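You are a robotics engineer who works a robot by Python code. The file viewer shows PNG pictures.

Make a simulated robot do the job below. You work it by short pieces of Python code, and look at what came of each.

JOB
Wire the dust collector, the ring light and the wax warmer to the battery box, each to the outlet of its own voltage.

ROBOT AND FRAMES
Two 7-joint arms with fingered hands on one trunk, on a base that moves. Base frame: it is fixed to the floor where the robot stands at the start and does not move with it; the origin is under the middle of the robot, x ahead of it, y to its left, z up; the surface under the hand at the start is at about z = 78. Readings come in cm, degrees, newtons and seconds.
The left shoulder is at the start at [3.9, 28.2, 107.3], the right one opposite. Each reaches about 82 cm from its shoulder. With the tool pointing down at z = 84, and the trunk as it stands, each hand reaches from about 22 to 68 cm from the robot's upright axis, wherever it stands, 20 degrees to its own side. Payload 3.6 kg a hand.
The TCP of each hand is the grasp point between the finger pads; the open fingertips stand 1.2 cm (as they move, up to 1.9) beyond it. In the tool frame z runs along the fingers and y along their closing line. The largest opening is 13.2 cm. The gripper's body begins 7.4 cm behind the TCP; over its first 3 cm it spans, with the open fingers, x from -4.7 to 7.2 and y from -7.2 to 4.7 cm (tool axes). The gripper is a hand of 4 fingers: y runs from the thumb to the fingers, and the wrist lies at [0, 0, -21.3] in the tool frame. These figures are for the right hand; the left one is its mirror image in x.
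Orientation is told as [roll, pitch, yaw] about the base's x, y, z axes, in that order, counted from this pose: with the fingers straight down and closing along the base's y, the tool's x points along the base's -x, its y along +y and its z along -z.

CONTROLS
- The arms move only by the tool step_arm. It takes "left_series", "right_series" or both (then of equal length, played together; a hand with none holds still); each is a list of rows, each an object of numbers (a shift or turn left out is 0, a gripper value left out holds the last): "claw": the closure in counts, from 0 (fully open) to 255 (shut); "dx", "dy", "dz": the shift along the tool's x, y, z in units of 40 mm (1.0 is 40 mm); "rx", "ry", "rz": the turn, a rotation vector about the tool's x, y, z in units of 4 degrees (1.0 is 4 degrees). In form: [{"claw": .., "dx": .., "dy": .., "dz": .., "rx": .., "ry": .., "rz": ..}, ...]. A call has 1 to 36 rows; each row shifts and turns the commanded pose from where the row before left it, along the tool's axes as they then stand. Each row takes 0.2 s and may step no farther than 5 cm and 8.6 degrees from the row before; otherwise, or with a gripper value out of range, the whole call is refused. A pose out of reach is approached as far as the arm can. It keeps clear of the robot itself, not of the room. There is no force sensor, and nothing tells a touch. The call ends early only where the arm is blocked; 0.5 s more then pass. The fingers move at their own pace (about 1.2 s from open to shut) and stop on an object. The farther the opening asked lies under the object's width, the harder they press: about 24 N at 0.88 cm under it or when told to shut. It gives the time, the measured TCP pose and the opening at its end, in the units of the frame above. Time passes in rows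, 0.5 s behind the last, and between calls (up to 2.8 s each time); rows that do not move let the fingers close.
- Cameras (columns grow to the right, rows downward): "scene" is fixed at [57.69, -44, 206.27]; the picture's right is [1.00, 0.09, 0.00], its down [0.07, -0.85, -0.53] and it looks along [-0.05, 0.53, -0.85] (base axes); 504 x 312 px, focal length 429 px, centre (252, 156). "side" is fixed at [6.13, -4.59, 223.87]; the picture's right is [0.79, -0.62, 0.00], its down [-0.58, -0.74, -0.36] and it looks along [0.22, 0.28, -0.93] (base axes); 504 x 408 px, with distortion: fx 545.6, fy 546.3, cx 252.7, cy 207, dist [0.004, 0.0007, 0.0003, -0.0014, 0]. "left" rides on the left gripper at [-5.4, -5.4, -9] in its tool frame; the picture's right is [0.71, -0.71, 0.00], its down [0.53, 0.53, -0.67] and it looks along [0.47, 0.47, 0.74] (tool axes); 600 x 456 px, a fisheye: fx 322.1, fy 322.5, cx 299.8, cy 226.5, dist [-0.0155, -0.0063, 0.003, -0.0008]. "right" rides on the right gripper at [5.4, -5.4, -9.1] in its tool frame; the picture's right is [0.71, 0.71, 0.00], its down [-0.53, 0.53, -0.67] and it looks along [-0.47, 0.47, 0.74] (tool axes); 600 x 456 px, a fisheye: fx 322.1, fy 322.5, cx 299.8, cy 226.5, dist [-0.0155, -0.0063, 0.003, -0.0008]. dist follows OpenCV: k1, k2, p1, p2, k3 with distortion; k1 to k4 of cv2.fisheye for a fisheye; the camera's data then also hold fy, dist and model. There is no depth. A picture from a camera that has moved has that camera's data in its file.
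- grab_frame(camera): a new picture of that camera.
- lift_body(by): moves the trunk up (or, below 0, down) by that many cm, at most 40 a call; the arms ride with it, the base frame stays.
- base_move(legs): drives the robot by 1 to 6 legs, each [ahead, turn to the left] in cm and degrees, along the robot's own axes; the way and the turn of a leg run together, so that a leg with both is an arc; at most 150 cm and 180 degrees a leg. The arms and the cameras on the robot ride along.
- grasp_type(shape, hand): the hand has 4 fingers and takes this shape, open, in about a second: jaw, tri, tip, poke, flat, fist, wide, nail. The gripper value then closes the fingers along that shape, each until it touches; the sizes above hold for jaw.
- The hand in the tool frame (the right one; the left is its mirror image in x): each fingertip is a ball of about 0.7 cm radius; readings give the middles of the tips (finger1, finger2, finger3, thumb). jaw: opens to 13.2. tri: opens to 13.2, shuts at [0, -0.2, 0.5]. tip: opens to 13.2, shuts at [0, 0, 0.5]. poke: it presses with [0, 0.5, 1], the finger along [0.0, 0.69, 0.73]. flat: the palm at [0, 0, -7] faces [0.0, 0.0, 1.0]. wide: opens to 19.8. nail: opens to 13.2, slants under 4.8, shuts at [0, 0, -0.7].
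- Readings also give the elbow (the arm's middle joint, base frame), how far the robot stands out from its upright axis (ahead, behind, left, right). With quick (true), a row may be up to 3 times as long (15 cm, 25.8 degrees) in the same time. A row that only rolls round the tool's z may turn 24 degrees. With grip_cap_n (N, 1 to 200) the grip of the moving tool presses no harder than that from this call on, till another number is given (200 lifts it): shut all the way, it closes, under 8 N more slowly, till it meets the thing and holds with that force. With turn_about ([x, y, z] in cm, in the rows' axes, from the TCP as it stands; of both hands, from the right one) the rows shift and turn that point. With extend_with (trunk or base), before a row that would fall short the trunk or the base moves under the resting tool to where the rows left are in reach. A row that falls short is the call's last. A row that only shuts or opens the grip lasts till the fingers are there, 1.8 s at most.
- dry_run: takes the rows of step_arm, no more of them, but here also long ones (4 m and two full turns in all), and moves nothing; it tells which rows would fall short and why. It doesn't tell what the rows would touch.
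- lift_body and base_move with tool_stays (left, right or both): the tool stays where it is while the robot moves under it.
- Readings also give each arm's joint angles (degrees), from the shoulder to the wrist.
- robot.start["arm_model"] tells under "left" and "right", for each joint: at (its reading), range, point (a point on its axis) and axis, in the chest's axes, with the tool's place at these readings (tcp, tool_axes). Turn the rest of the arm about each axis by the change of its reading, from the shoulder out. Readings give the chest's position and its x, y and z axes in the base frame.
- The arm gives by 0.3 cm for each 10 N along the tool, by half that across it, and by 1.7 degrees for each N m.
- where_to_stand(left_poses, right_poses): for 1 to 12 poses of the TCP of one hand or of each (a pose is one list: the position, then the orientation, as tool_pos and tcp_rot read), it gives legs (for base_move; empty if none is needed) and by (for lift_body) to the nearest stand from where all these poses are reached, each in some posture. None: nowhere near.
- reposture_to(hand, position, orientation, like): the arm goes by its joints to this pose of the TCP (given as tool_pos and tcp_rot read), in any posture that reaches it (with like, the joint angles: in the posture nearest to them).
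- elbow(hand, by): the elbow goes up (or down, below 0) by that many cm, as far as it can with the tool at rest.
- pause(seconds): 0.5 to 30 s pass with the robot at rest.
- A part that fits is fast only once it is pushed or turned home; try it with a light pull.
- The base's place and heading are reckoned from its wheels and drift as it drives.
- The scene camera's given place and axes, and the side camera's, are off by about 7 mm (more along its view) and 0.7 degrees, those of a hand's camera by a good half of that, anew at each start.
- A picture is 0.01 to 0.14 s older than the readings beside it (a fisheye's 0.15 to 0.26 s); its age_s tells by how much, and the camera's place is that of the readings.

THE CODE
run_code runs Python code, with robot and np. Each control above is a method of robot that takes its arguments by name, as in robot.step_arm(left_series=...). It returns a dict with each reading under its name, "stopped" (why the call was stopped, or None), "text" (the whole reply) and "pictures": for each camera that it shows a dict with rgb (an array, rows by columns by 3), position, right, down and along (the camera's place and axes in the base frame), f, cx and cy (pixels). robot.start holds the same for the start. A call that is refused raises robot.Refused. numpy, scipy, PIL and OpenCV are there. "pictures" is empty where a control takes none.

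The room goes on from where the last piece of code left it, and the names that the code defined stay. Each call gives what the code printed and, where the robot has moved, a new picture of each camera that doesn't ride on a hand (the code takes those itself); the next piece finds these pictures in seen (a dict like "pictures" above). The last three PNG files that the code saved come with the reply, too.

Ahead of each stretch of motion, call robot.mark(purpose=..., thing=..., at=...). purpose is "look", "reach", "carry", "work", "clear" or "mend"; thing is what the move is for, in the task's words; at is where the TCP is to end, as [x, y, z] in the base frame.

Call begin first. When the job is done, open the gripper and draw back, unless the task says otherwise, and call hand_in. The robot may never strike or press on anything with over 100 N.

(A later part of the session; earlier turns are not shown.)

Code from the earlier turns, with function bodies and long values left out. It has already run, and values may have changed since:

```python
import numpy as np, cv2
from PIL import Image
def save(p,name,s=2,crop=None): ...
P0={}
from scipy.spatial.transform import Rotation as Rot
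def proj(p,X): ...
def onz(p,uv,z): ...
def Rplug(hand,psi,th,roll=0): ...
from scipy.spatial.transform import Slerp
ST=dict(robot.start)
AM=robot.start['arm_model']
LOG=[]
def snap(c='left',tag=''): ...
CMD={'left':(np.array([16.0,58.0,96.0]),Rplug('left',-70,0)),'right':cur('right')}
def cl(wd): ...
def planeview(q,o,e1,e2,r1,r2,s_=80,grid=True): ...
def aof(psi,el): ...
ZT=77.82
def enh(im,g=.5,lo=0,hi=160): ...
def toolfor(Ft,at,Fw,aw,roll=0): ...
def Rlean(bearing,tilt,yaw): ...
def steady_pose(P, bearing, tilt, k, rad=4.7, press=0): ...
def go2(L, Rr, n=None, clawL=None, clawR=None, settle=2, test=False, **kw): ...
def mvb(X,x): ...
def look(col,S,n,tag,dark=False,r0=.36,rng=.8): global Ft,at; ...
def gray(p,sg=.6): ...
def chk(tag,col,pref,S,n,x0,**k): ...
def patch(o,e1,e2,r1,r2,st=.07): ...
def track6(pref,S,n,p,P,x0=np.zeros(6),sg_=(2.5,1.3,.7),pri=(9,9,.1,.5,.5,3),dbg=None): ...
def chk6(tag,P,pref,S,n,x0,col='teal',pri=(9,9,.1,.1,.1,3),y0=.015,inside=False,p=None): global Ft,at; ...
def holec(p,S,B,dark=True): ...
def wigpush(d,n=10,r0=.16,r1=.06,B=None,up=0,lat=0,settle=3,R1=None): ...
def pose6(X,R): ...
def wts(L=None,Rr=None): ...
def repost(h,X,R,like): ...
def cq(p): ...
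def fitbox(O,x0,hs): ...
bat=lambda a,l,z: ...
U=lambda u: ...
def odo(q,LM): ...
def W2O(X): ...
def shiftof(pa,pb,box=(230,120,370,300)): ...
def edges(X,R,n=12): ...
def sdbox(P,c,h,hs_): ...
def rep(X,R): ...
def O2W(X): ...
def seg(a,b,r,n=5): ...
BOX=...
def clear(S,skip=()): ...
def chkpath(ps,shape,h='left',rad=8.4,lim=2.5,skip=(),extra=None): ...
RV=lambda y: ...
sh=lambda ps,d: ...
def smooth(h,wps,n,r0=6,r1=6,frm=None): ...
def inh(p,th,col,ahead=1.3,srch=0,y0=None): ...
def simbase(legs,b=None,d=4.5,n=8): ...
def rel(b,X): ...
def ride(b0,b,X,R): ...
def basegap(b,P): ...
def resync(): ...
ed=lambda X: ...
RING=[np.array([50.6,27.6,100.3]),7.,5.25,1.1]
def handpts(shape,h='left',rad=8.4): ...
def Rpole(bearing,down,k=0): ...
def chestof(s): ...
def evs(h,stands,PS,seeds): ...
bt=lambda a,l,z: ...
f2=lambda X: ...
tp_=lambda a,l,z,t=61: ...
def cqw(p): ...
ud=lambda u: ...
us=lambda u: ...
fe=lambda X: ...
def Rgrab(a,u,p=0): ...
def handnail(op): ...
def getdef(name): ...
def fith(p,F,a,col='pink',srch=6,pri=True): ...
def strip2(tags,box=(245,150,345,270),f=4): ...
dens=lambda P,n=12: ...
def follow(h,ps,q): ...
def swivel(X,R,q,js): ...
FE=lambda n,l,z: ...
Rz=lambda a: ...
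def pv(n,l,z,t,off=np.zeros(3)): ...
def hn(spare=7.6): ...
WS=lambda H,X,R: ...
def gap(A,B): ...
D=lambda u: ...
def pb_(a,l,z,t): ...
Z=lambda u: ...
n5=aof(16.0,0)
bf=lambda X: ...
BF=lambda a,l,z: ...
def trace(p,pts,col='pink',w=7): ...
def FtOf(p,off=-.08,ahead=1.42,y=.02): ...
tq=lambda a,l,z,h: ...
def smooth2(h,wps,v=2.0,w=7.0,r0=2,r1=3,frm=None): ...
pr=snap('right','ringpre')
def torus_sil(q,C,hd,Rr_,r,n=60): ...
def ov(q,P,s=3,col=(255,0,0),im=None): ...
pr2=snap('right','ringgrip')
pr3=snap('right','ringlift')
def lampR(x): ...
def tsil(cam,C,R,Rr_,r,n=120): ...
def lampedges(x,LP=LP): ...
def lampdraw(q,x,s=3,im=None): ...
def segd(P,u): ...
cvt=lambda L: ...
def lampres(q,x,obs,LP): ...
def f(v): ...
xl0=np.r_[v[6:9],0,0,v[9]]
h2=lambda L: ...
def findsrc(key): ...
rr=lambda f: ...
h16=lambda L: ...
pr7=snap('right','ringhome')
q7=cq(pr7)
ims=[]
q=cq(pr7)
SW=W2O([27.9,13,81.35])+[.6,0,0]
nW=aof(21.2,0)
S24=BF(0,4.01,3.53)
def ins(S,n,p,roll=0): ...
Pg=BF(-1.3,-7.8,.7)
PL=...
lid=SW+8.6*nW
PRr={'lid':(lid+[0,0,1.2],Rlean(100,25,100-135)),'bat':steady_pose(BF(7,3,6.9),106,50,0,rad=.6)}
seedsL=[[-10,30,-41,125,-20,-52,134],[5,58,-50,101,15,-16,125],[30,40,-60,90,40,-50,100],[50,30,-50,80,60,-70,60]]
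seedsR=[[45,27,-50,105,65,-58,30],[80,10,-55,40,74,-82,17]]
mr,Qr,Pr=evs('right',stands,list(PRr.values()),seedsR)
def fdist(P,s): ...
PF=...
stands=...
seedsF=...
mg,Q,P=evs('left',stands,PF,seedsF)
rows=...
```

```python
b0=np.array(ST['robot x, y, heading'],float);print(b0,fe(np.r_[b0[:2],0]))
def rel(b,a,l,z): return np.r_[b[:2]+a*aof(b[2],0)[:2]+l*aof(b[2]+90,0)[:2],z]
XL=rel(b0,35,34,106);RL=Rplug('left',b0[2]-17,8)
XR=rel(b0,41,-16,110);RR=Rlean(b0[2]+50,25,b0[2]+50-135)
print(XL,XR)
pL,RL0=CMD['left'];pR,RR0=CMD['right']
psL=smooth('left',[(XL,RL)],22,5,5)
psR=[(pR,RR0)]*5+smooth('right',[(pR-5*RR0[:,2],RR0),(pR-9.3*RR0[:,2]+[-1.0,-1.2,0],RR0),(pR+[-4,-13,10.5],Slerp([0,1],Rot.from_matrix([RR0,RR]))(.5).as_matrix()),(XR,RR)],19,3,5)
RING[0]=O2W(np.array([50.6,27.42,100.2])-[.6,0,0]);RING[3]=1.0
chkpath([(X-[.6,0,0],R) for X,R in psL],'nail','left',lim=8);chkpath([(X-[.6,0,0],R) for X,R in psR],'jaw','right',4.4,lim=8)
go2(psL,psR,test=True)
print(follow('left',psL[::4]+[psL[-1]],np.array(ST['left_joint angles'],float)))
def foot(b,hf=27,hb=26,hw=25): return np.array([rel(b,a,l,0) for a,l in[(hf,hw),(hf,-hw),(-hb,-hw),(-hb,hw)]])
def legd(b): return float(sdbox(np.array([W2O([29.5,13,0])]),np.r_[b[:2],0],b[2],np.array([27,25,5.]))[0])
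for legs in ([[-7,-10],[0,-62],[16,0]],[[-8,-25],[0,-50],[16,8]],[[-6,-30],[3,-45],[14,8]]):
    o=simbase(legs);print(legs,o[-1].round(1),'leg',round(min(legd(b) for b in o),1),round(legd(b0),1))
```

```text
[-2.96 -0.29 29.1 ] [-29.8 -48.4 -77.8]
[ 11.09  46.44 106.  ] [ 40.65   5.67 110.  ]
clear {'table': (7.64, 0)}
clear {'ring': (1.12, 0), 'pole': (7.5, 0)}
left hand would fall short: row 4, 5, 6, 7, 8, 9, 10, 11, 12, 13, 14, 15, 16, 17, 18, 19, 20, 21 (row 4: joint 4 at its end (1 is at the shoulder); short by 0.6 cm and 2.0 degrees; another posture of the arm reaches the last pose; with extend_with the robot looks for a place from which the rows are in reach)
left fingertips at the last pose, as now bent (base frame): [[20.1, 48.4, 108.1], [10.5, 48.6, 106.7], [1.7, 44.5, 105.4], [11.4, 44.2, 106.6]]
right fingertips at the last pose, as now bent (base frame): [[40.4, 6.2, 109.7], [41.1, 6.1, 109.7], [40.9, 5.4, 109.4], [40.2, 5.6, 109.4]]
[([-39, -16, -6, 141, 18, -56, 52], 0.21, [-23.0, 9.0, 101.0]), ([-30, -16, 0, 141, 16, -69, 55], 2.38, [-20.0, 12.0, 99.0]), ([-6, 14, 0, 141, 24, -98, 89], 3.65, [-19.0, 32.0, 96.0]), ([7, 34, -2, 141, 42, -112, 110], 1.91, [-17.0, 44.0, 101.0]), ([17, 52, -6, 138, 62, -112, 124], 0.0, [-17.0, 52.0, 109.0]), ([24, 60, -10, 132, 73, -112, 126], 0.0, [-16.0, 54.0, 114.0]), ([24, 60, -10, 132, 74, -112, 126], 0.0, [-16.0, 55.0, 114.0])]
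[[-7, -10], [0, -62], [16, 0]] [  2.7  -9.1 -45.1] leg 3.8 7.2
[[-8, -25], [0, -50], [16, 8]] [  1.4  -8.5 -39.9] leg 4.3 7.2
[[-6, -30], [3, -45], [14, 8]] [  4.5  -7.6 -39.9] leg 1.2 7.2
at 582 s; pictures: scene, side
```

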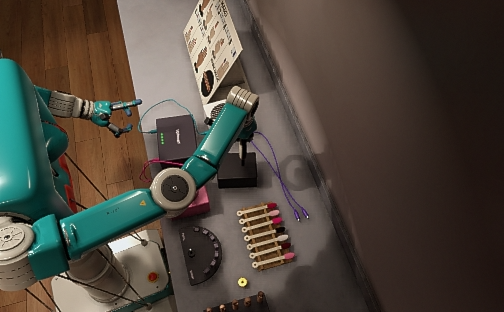

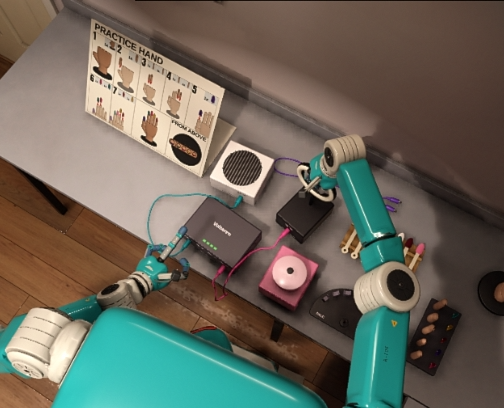

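```python
XL=rel(b0,43,19,101);RL=Rplug('left',b0[2]-17,15)
XR=rel(b0,40,-22,109);RR=Rlean(b0[2]+45,25,b0[2]+45-135)
print(XL,XR)
psL=[(pL,RL0)]*4+smooth('left',[((pL+XL)/2+[0,0,1.5],Slerp([0,1],Rot.from_matrix([RL0,RL]))(.35).as_matrix()),(XL,RL)],20,5,5)
psR=[(pR,RR0)]*5+smooth('right',[(pR-5*RR0[:,2],RR0),(pR-9.3*RR0[:,2]+[-1.0,-1.2,0],RR0),(pR+[-3,-14,10.5],Slerp([0,1],Rot.from_matrix([RR0,RR]))(.5).as_matrix()),(XR,RR)],19,3,5)
chkpath([(X-[.6,0,0],R) for X,R in psL],'nail','left',lim=12);chkpath([(X-[.6,0,0],R) for X,R in psR],'jaw','right',4.4,lim=8)
go2(psL,psR,test=True)
print(follow('left',psL[::4]+[psL[-1]],np.array(ST['left_joint angles'],float)))
from scipy.optimize import fsolve
for back,t0,t2 in((-4,0,0),(-6,-10,0),(-6,-20,15),(-8,-25,20),(-5,-15,25),(-4,-10,35)):
    f=lambda v:simbase([[back,t0],[0,v[0]],[v[1],t2],[0,v[2]]])[-1]-[3,-16,-40]
    v=fsolve(f,[-80,20,20]);legs=[[back,t0],[0,round(v[0],1)],[round(v[1],1),t2],[0,round(v[2],1)]];o=simbase(legs)
    print(legs,'leg',round(min(legd(b) for b in o),1),'edge',max(fe(np.r_[b[:2],0])[0] for b in o))
print('turn back',[ (b.round(0).tolist(),round(legd(b),1)) for b in simbase([[0,82]],b=[3,-16,-40])])
```

```text
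[ 25.37  37.22 101.  ] [ 42.69  -0.06 109.  ]
clear {'bat': (11.54, 13), 'table': (7.53, 0)}
clear {'ring': (1.12, 0), 'pole': (7.5, 0)}
left hand would fall short: row 9, 10, 11, 12, 13, 14, 15, 16, 17, 18, 19, 20, 21, 22 (row 9: joint 4 at its end (1 is at the shoulder); short by 0.6 cm and 1.0 degrees; another posture of the arm reaches the last pose; with extend_with the robot looks for a place from which the rows are in reach)
left fingertips at the last pose, as now bent (base frame): [[34.1, 39.2, 104.2], [24.7, 39.4, 101.6], [16.2, 35.3, 99.3], [25.7, 35.0, 101.6]]
right fingertips at the last pose, as now bent (base frame): [[42.5, 0.5, 108.7], [43.2, 0.3, 108.7], [43.0, -0.3, 108.4], [42.3, -0.1, 108.4]]
[([-38, -8, -9, 141, 15, -54, 61], 0.14, [-26.0, 12.0, 101.0]), ([-39, -20, -5, 141, 20, -58, 47], 0.16, [-22.0, 8.0, 102.0]), ([-32, -20, -5, 141, 11, -65, 54], 1.28, [-19.0, 10.0, 100.0]), ([-14, -20, -5, 141, -2, -86, 63], 1.45, [-13.0, 14.0, 98.0]), ([5, -20, -1, 137, -12, -109, 66], 0.0, [-5.0, 19.0, 98.0]), ([15, -20, 1, 125, -18, -112, 67], 3.22, [-1.0, 21.0, 99.0]), ([18, -20, 1, 121, -20, -112, 68], 4.14, [0.0, 21.0, 100.0])]
[[-4, 0], [0, np.float64(-90.9)], [np.float64(20.9), 0], [0, np.float64(23.8)]] leg 1.7 edge -28.4
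[[-6, -10], [0, np.float64(-75.7)], [np.float64(21.4), 0], [0, np.float64(18.6)]] leg 3.3 edge -28.8
[[-6, -20], [0, np.float64(-73.5)], [np.float64(22.0), 15], [0, np.float64(11.4)]] leg 2.7 edge -29.4
[[-8, -25], [0, np.float64(-66.5)], [np.float64(22.8), 20], [0, np.float64(4.4)]] leg 4.7 edge -29.9
[[-5, -15], [0, np.float64(-85.9)], [np.float64(21.7), 25], [0, np.float64(8.8)]] leg 2.6 edge -29.6
[[-4, -10], [0, np.float64(-98.4)], [np.float64(21.6), 35], [0, np.float64(6.3)]] leg 2.4 edge -28.2
turn back [([3.0, -17.0, -29.0], 13.7), ([2.0, -17.0, -19.0], 12.4), ([2.0, -18.0, -8.0], 9.8), ([2.0, -19.0, 2.0], 6.1), ([2.0, -20.0, 13.0], 6.4), ([2.0, -21.0, 23.0], 10.6), ([3.0, -21.0, 34.0], 13.8), ([3.0, -22.0, 44.0], 15.7)]
at 582 s; pictures: scene, side
```

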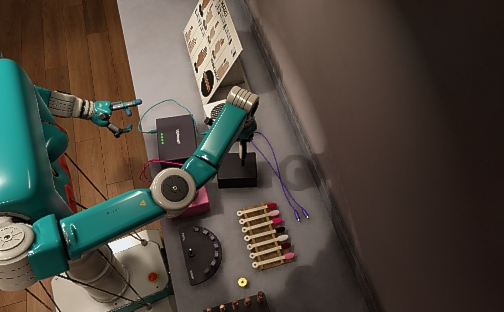

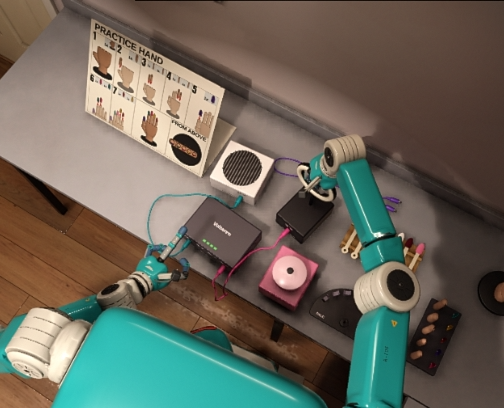

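```python
XL=rel(b0,45,19,99);RL=Rplug('left',b0[2]-17,20)
Ra=Slerp([0,1],Rot.from_matrix([RL0,RL]))
psL=[(pL,RL0)]*4+smooth('left',[(pL+[8,1.2,1.8],Ra(.25).as_matrix()),(XL,RL)],20,5,5)
chkpath([(X-[.6,0,0],R) for X,R in psL],'nail','left',lim=12)
go2(psL,psR,test=True)
f=lambda v:simbase([[-8.5,-25],[0,v[0]],[v[1],v[2]]])[-1]-[3,-15,-40]
v=fsolve(f,[-65,22,23]);legs=[[-8.5,-25],[0,round(float(v[0]),1)],[round(float(v[1]),1),round(float(v[2]),1)]];o=simbase(legs);print(legs,min(legd(b) for b in o))
def ride(X,R,b,b1):
    M=Rot.from_euler('z',b1[2]-b[2],degrees=True).as_matrix();return np.r_[b1[:2],0]+M@(np.array(X)-np.r_[b[:2],0]),M@R
chkpath([ride(XL,RL,b0,b) for b in o],'nail','left',lim=15);chkpath([ride(XR,RR,b0,b) for b in o],'jaw','right',4.4,lim=25)
print(ride(XL,RL,b0,o[-1])[0],ride(XR,RR,b0,o[-1])[0])
```

```text
clear {'bat': (7.1, 14), 'table': (7.53, 0)}
every row is in reach
left fingertips at the last pose, as now bent (base frame): [[35.5, 40.1, 103.0], [26.4, 40.4, 99.6], [18.1, 36.3, 96.5], [27.3, 36.0, 99.6]]
right fingertips at the last pose, as now bent (base frame): [[42.5, 0.5, 108.7], [43.2, 0.3, 108.7], [43.0, -0.3, 108.4], [42.3, -0.1, 108.4]]
[[-8.5, -25], [0, -65.6], [22.3, 23.5]] 5.022848525004588
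clear {'bat': (11.04, 5), 'pot': (7.05, 8), 'ring': (8.44, 6), 'stand': (14.64, 1), 'pole': (12.87, 4), 'knob': (7.0, 9), 'wax': (11.03, 9), 'dial': (13.43, 11)}
clear {'dial': (24.19, 0), 'pot': (17.81, 0), 'knob': (24.22, 0), 'ring': (23.66, 0)}
[ 49.71 -29.42  99.  ] [ 19.52 -57.6  109.  ]
at 582 s; pictures: scene, side
```

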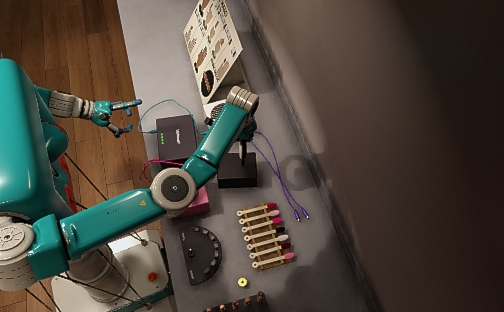

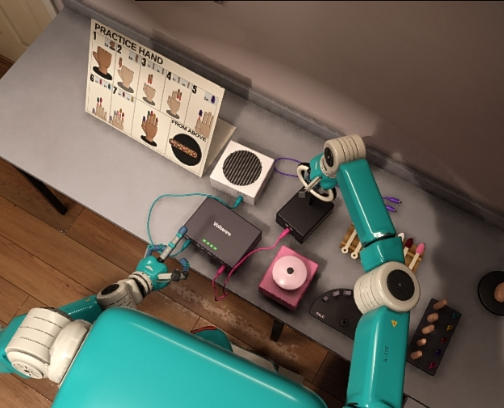

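```python
robot.mark(purpose='clear',thing='ring light',at=[float(v) for v in XR])
r=go2(psL,psR,clawL=cl(2.4),clawR=list(np.interp(np.arange(24)+1,[0,4,16,24],[255,cl(7),cl(7),cl(5)])),settle=2)
pl=snap('left','park');pr8=snap('right','park');psd=snap('side');psc=snap('scene');save(psd,'a.png',2.5);save(pl,'b.png',1.6);save(pr8,'c.png',1.6)
```

```text
stopped: None | t 589.7 left [27.1, 38.29, 98.94] [-0.3, -19.8, 12.4] w 2.46 q [34.0, 32.2, -30.3, 117.1, 39.9, -104.3, 126.2] elbow [-3.86, 47.05, 106.07] chest [-2.8, 0.18, 126.51]
["left joints allow a turn about the tool's z of: [360.0, -60.0]", "right joints allow a turn about the tool's z of: [110.0, -240.0]"]
  lag [-0.02  0.09 -0.06] [-0.32  0.14  0.2 ] tips [[-9.17, 0.01, -0.57], [-0.07, 1.88, -0.65], [9.25, -0.01, -0.6], [0.01, -1.88, -0.64]]
stopped: None | t 589.7 right [42.6, -0.21, 109.11] [18.1, 17.3, -57.9] w 4.87 q [44.4, 65.2, -32.9, 131.5, 76.7, -83.8, 67.3] elbow [40.75, -36.53, 120.5] chest [-2.8, 0.18, 126.51]
["left joints allow a turn about the tool's z of: [360.0, -60.0]", "right joints allow a turn about the tool's z of: [110.0, -240.0]"]
  lag [-0.09 -0.15  0.11] [-0.15  0.07  0.23] tips [[3.06, -0.01, 0.5], [0.04, 3.1, 0.54], [-3.07, -0.03, 0.49], [-0.03, -3.15, 0.45]]
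at 590 s; pictures: scene, side, a.png, b.png, c.png
```

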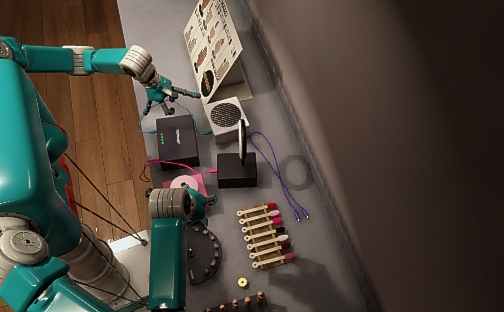

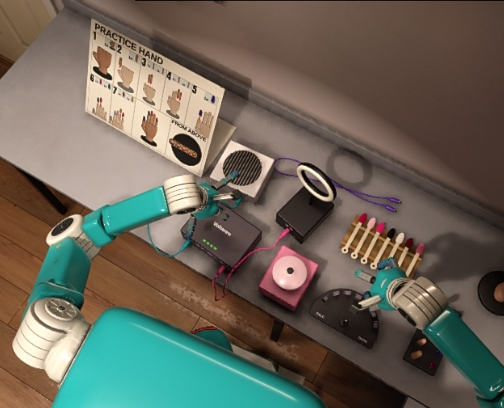

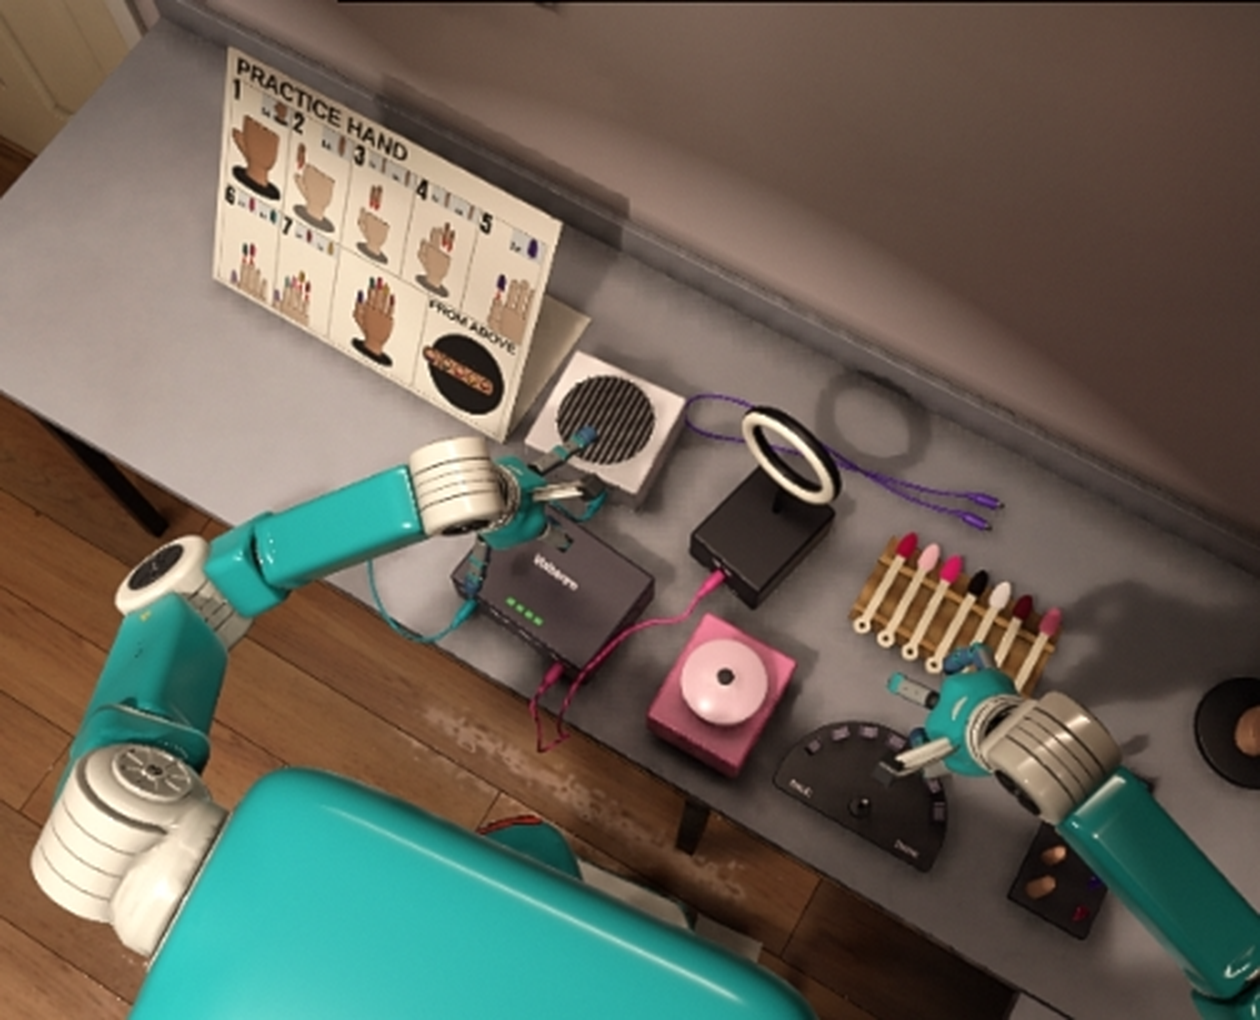

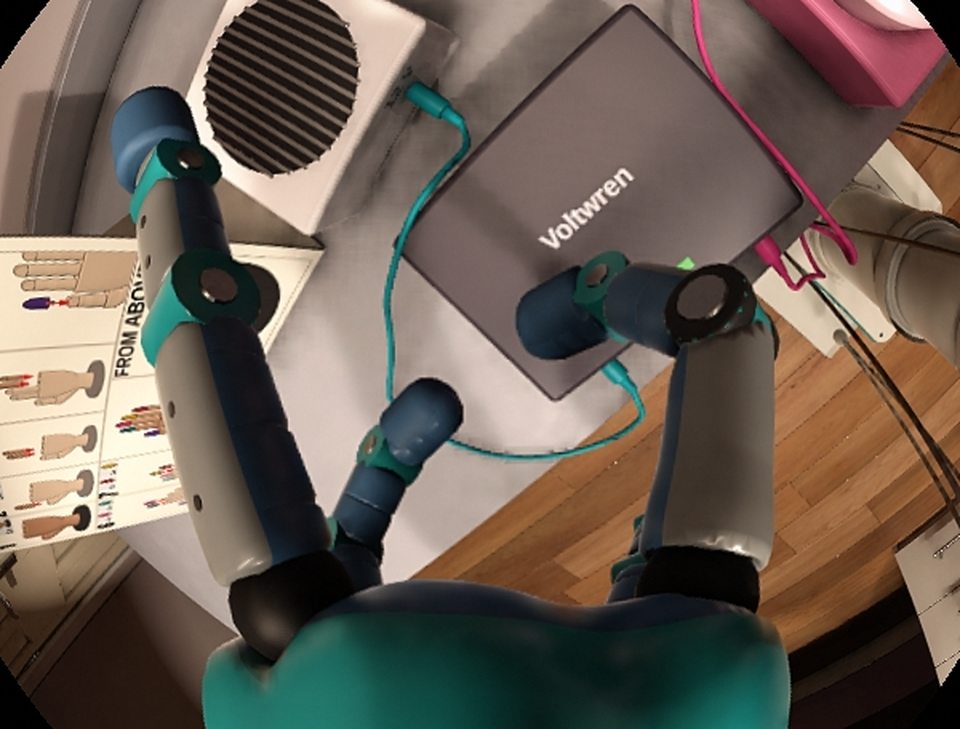

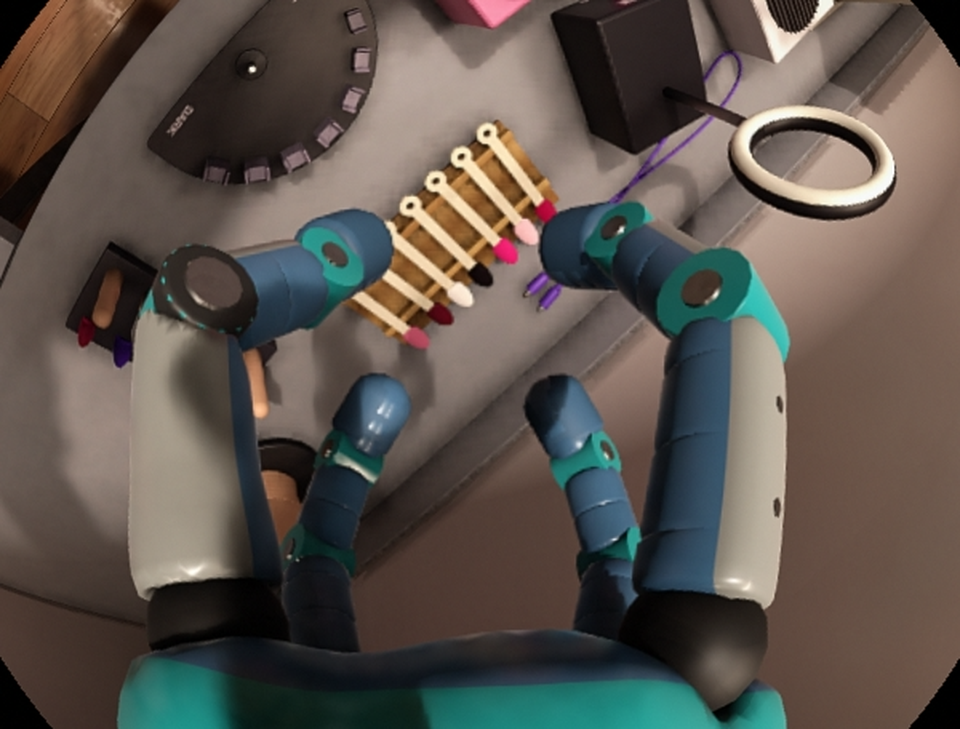

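```python
sel=[p for p in LOG if p['cam']=='right'];print([(p['i'],p['tag']) for p in sel])
tiles=[cv2.resize(enh(p['rgb'],.6,0,255),(400,304),interpolation=cv2.INTER_AREA) for p in [dict(P0['right'])]+sel[::max(1,len(sel)//11)][:11]]
while len(tiles)%4: tiles.append(np.zeros_like(tiles[0]))
Image.fromarray(np.vstack([np.hstack(tiles[i:i+4]) for i in range(0,len(tiles),4)])).save('a.png')
save(enh(pl['rgb'],.5,0,255),'b.png',5,(420,40,600,456))
sd=[p for p in LOG if p['cam']=='side']
tiles=[cv2.resize(enh(p['rgb'],.55,0,255)[250:,250:],None,fx=2,fy=2) for p in [dict(P0['side'])]+sd[::max(1,len(sd)//8)][:8]]
Image.fromarray(np.vstack([np.hstack(tiles[i:i+3]) for i in range(0,9,3)])).save('c.png')
```

```text
[(2, 'up'), (6, 'turned'), (36, ''), (48, ''), (50, 'c1r'), (56, 'r hover'), (58, 'r press'), (64, 'r after'), (73, 'wax hi'), (75, 'wax lo'), (77, 'dust around r'), (82, 'dust on bat r'), (89, 'D pre r'), (91, 'D aim r'), (96, 'D top r'), (109, 'dust over home r'), (113, 'fall r'), (140, 'P1 turned r'), (141, 'P1 overT r'), (162, 'back r'), (181, 'H0 r'), (258, 'R0'), (263, ''), (265, 'ringpre'), (268, 'ringgrip'), (269, 'ringlift'), (271, 'ringover'), (274, 'ringdown'), (290, 'ringback'), (293, 'ringhome'), (296, 'park')]
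at 590 s; pictures: a.png, c.png
```

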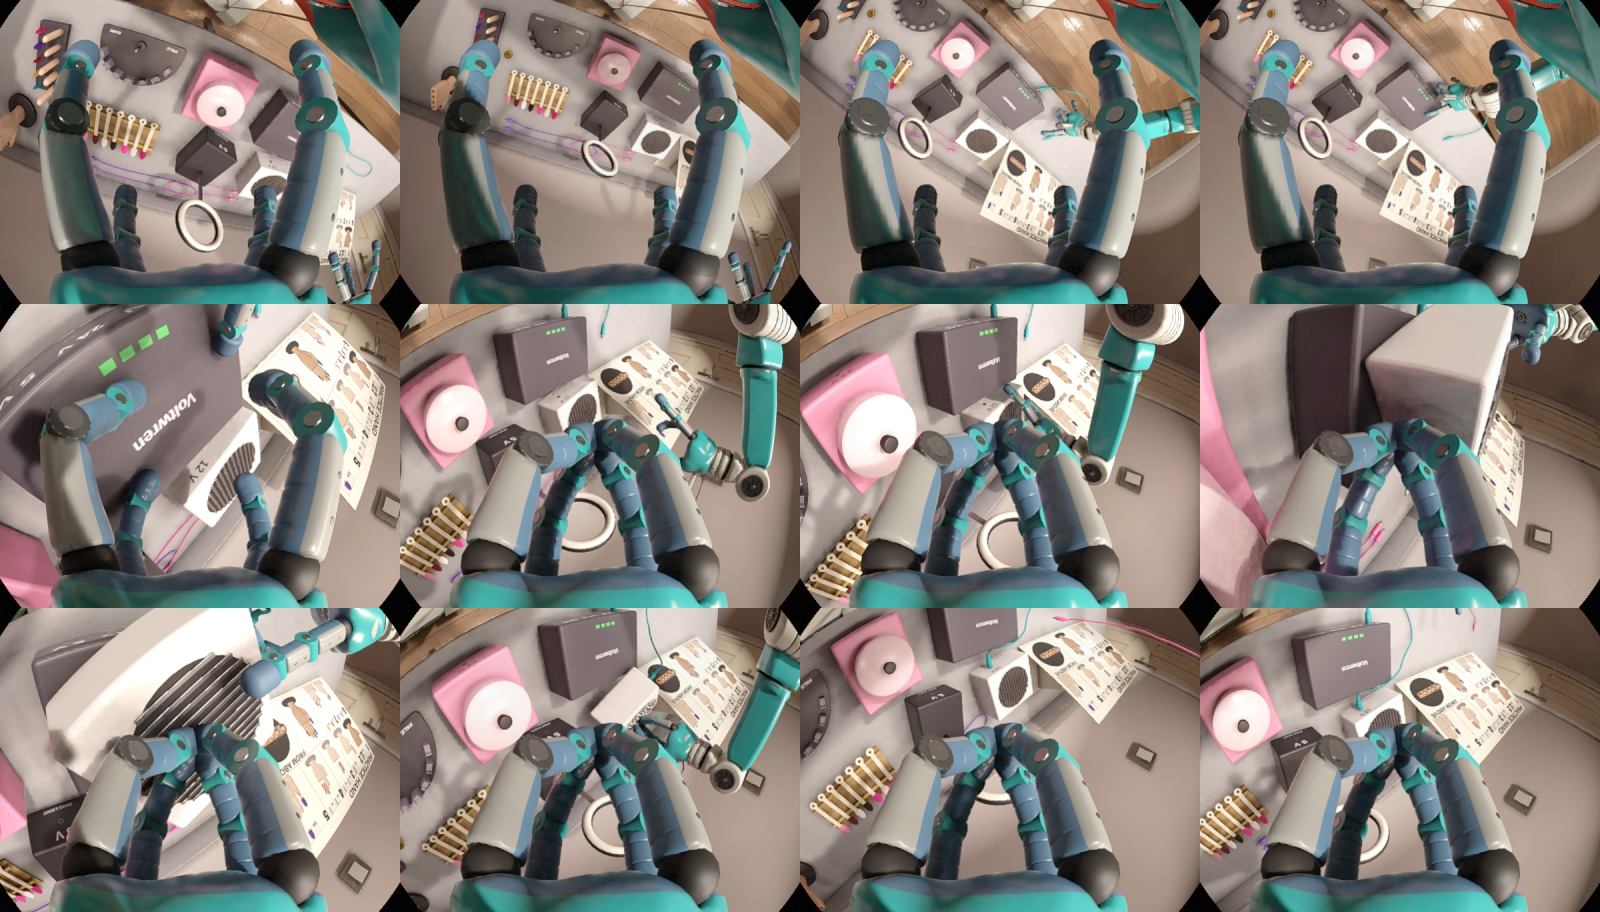

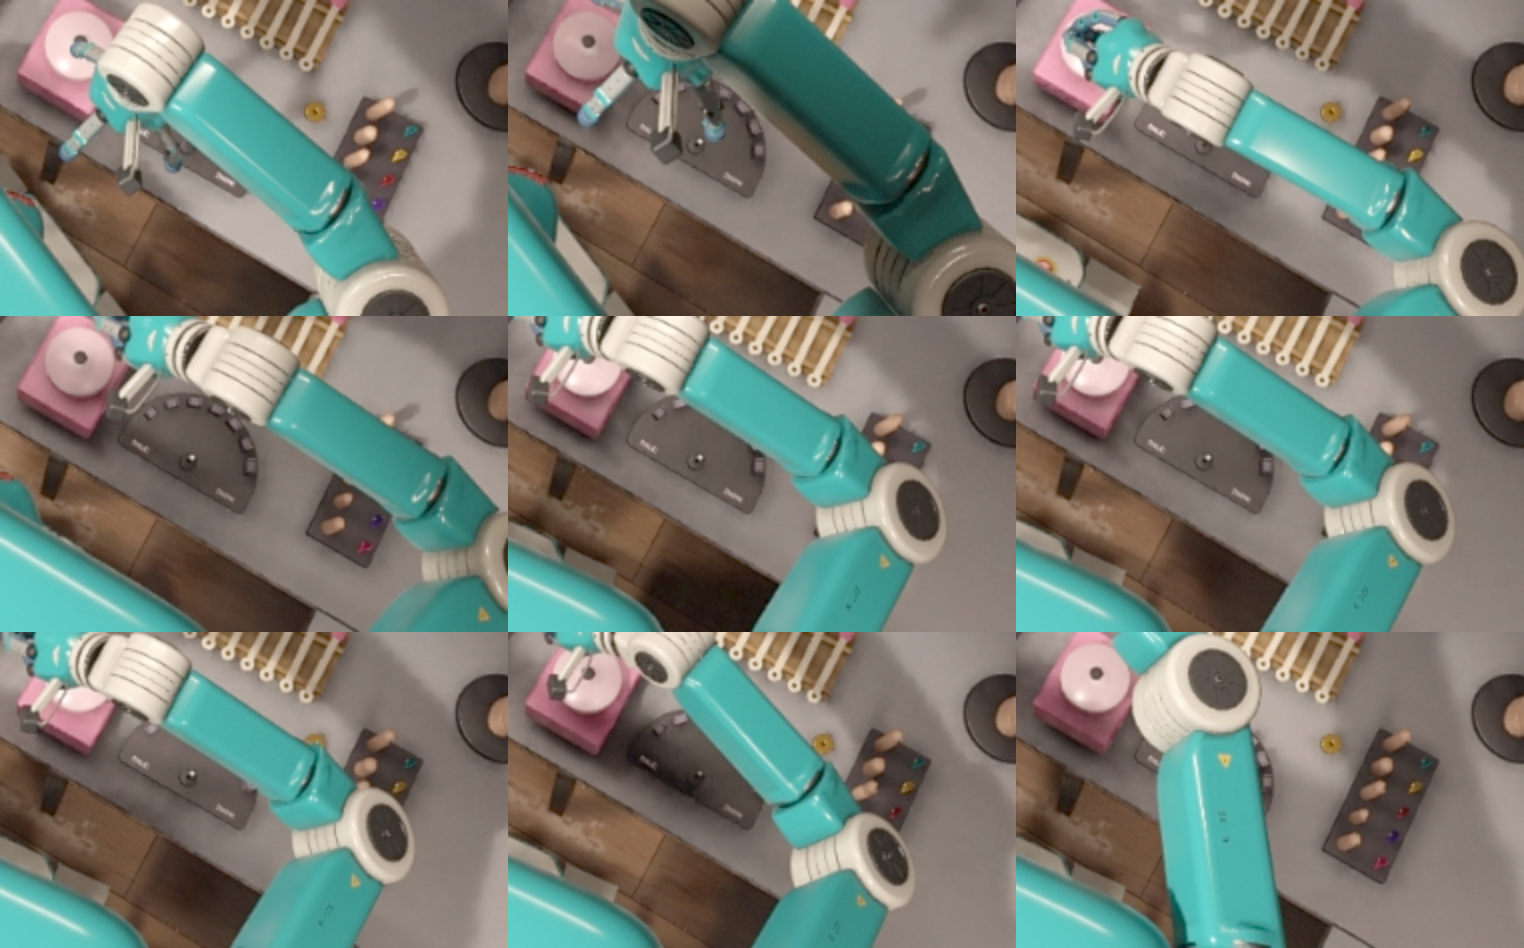

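```python
qs=cq(psd);print([onz(qs,u,z).round(1).tolist() for z in(77,70,50,0) for u in[(406.5,395.5),(404,407)]])
q8=cq(pr8);print([onz(q8,(1,146),z).round(1).tolist() for z in(77,70,50,0)],[onz(q8,(9,152),z).round(1).tolist() for z in(77,70,50,0)])
a=cv2.resize(enh(psd['rgb'],.55,0,255)[350:,350:470],None,fx=6,fy=6,interpolation=cv2.INTER_CUBIC)
b=cv2.resize(enh(pr8['rgb'],.55,0,255)[100:200,:80],None,fx=6,fy=6,interpolation=cv2.INTER_CUBIC)
c=cv2.resize(enh(psc['rgb'],.55,0,255)[230:,80:260],None,fx=5,fy=5,interpolation=cv2.INTER_CUBIC)
W_=np.zeros((1020,1400,3),np.uint8);W_[:348,:720]=a;W_[:600,900:1380]=b;W_[600:1010,:900]=c
Image.fromarray(W_).save('a.png')
# which earlier pictures saw the spot (28,-40,60)?
T_=np.array([25,-40,60.]);tiles=[]
for p in LOG:
    if p['cam'] in('left','right'):
        u=proj(p,T_)[0]
        if 20<u[0]<580 and 20<u[1]<340 and np.hypot(u[0]-300,u[1]-227)<320: tiles.append((p['i'],p['tag'],u.round(0).tolist()))
print(tiles)
```

```text
[[38.8, -26.1, 77.0], [36.4, -27.7, 77.0], [40.4, -27.2, 70.0], [37.9, -28.8, 70.0], [44.9, -30.1, 50.0], [42.0, -31.9, 50.0], [56.1, -37.4, 0.0], [52.4, -39.8, 0.0]]
[[37.7, -26.8, 77.0], [38.2, -31.1, 70.0], [39.8, -43.4, 50.0], [43.6, -74.1, 0.0]] [[39.1, -26.3, 77.0], [39.9, -30.5, 70.0], [42.2, -42.5, 50.0], [47.8, -72.6, 0.0]]
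[]
at 590 s; pictures: a.png
```

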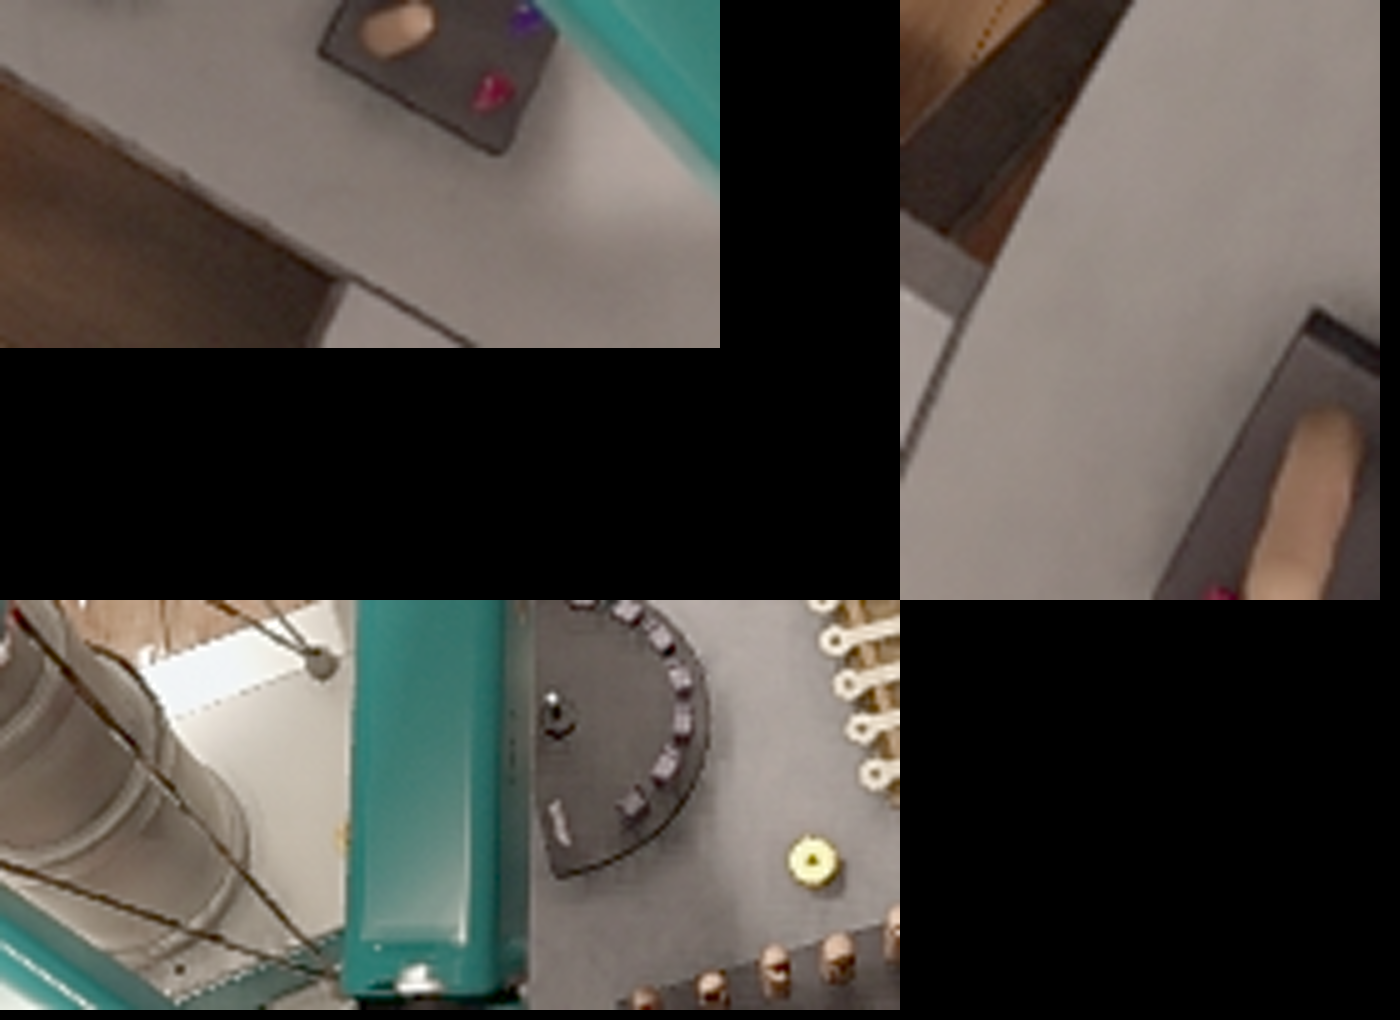

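```python
ql=cq(pl);print([onz(ql,np.array(u)/1.6,77).round(1).tolist() for u in[(893,545),(950,505),(935,675)]])
cand=[]
for p in LOG:
    if p['cam'] in('left','right'):
        ok=0
        for T_ in ([0,-41,77.],[-20,-49,77.],[20,-33,77.],[30,-33,20.],[-10,-48,20.]):
            u=proj(p,T_)[0];c=(np.array(T_)-p['position'])@p['along']
            ok+= (c>0 and 5<u[0]<595 and 5<u[1]<450 and np.hypot(u[0]-300,u[1]-227)<335 and not(u[1]>360 and 125<u[0]<497))
        if ok: cand.append((p['i'],p['tag'],int(ok)))
print(cand)
save(enh(pl['rgb'],.5,0,255),'a.png',3,(400,40,600,456))
```

```text
[[-15.2, 20.7, 77.0], [-13.2, 13.6, 77.0], [-57.7, 10.0, 77.0]]
[(72, 'dust hi', 2), (74, 'dust hover', 2), (115, 'regrasp hover', 1), (116, 'regrasped', 1), (117, 'regrasp up', 1), (118, 'regrasp lift', 1), (121, 'c3 l', 1), (128, 'P1 hover', 2), (129, 'P1 low', 2), (130, 'P1 low2', 3), (131, 'P1 closed', 3), (136, 'P1 up2', 1), (139, 'P1 turned', 1), (185, 'H2', 1), (187, 'H3', 1), (188, 'H4', 1), (189, 'H5', 1), (190, 'H6', 1), (193, 'H7', 1), (194, 'H8', 1), (195, 'H9', 1), (198, 'H10', 1), (199, 'H11', 1), (200, 'H12', 1), (203, 'H13', 1), (206, 'H14', 2), (209, 'H15', 2), (212, 'H16', 2), (215, 'G1', 4), (216, 'G closed', 4), (296, 'park', 1)]
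at 590 s; pictures: a.png
```

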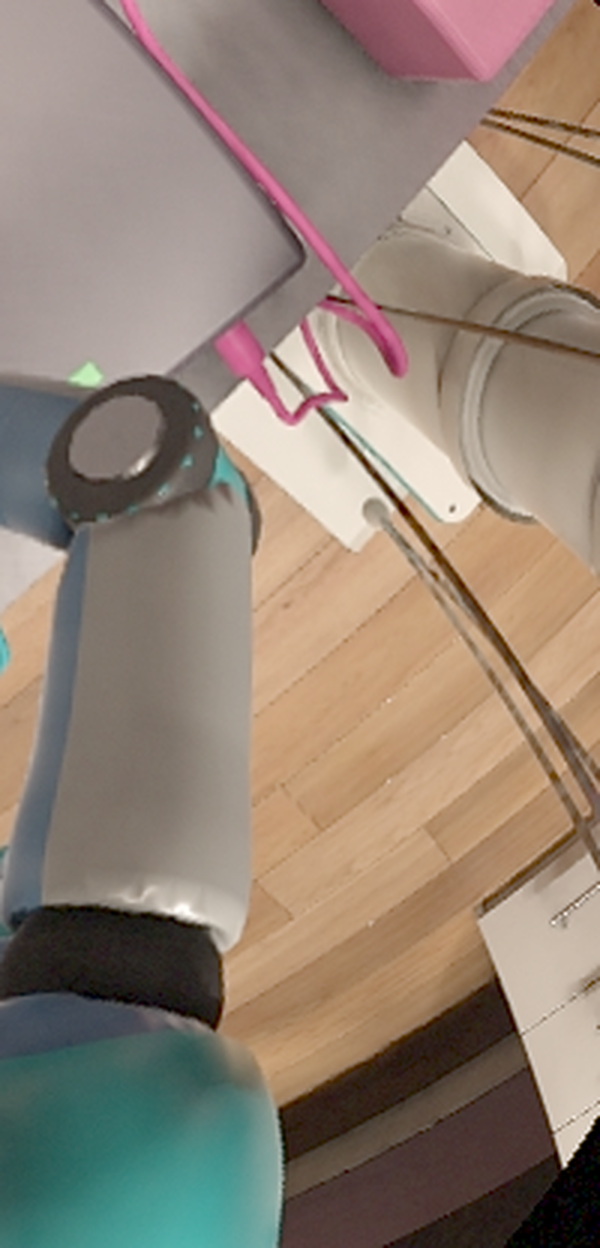

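```python
tiles=[]
for i in (72,74,128,130,139,215):
    p=LOG[i];im=enh(p['rgb'],.6,0,255).copy();
    for T_ in np.linspace([38.8,-26.1,77],[38.8-70*.932,-26.1-70*.363,77],15):
        u=proj(p,T_)[0]
        if np.all(np.abs(u)<2000): cv2.circle(im,tuple(int(v) for v in u),2,(255,0,0),-1)
    cv2.putText(im,str(i)+' '+str(p['base']),(5,20),0,.6,(255,255,0),2);tiles.append(im)
Image.fromarray(np.vstack([np.hstack(tiles[:3]),np.hstack(tiles[3:])])).save('a.png')
sc=[p for p in LOG if p['cam']=='scene'];print([(p['i'],p['base']) for p in sc])
tiles=[cv2.resize(enh(p['rgb'],.6,0,255)[160:,:280],None,fx=2,fy=2) for p in [dict(P0['scene'])]+sc[::max(1,len(sc)//11)][:11]]
Image.fromarray(np.vstack([np.hstack(tiles[i:i+3]) for i in range(0,12,3)])).save('b.png')
```

```text
[(4, [-0.3, 0.21, 0.1]), (25, [-3.83, -1.96, 22.4]), (47, [-3.83, -1.96, 22.4]), (51, [-3.83, -1.96, 22.4]), (104, [-3.83, -1.96, 22.4]), (110, [-3.83, -1.96, 22.4]), (119, [-3.68, 2.91, -36.4]), (123, [-3.68, 2.91, -36.3]), (126, [-3.68, 2.91, -36.3]), (133, [-3.68, 2.91, -36.4]), (137, [-3.68, 2.91, -36.4]), (143, [1.45, -3.01, 22.4]), (146, [1.45, -3.01, 22.4]), (149, [1.45, -3.01, 22.4]), (152, [1.45, -3.01, 22.4]), (165, [-2.96, -0.29, 29.0]), (168, [-2.96, -0.29, 29.1]), (171, [-2.96, -0.29, 29.1]), (180, [-2.96, -0.29, 29.1]), (184, [-2.96, -0.29, 29.1]), (191, [-2.96, -0.29, 29.1]), (196, [-2.96, -0.29, 29.1]), (201, [-2.96, -0.29, 29.1]), (204, [-2.96, -0.29, 29.1]), (207, [-2.96, -0.29, 29.1]), (210, [-2.96, -0.29, 29.1]), (213, [-2.96, -0.29, 29.1]), (218, [-2.96, -0.29, 29.1]), (224, [-2.96, -0.29, 29.1]), (227, [-2.96, -0.29, 29.1]), (230, [-2.96, -0.29, 29.1]), (245, [-2.96, -0.29, 29.1]), (248, [-2.96, -0.29, 29.1]), (255, [-2.96, -0.29, 29.1]), (259, [-2.96, -0.29, 29.1]), (261, [-2.96, -0.29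, 29.1]), (266, [-2.96, -0.29, 29.1]), (298, [-2.96, -0.29, 29.1])]
at 590 s; pictures: a.png, b.png
```

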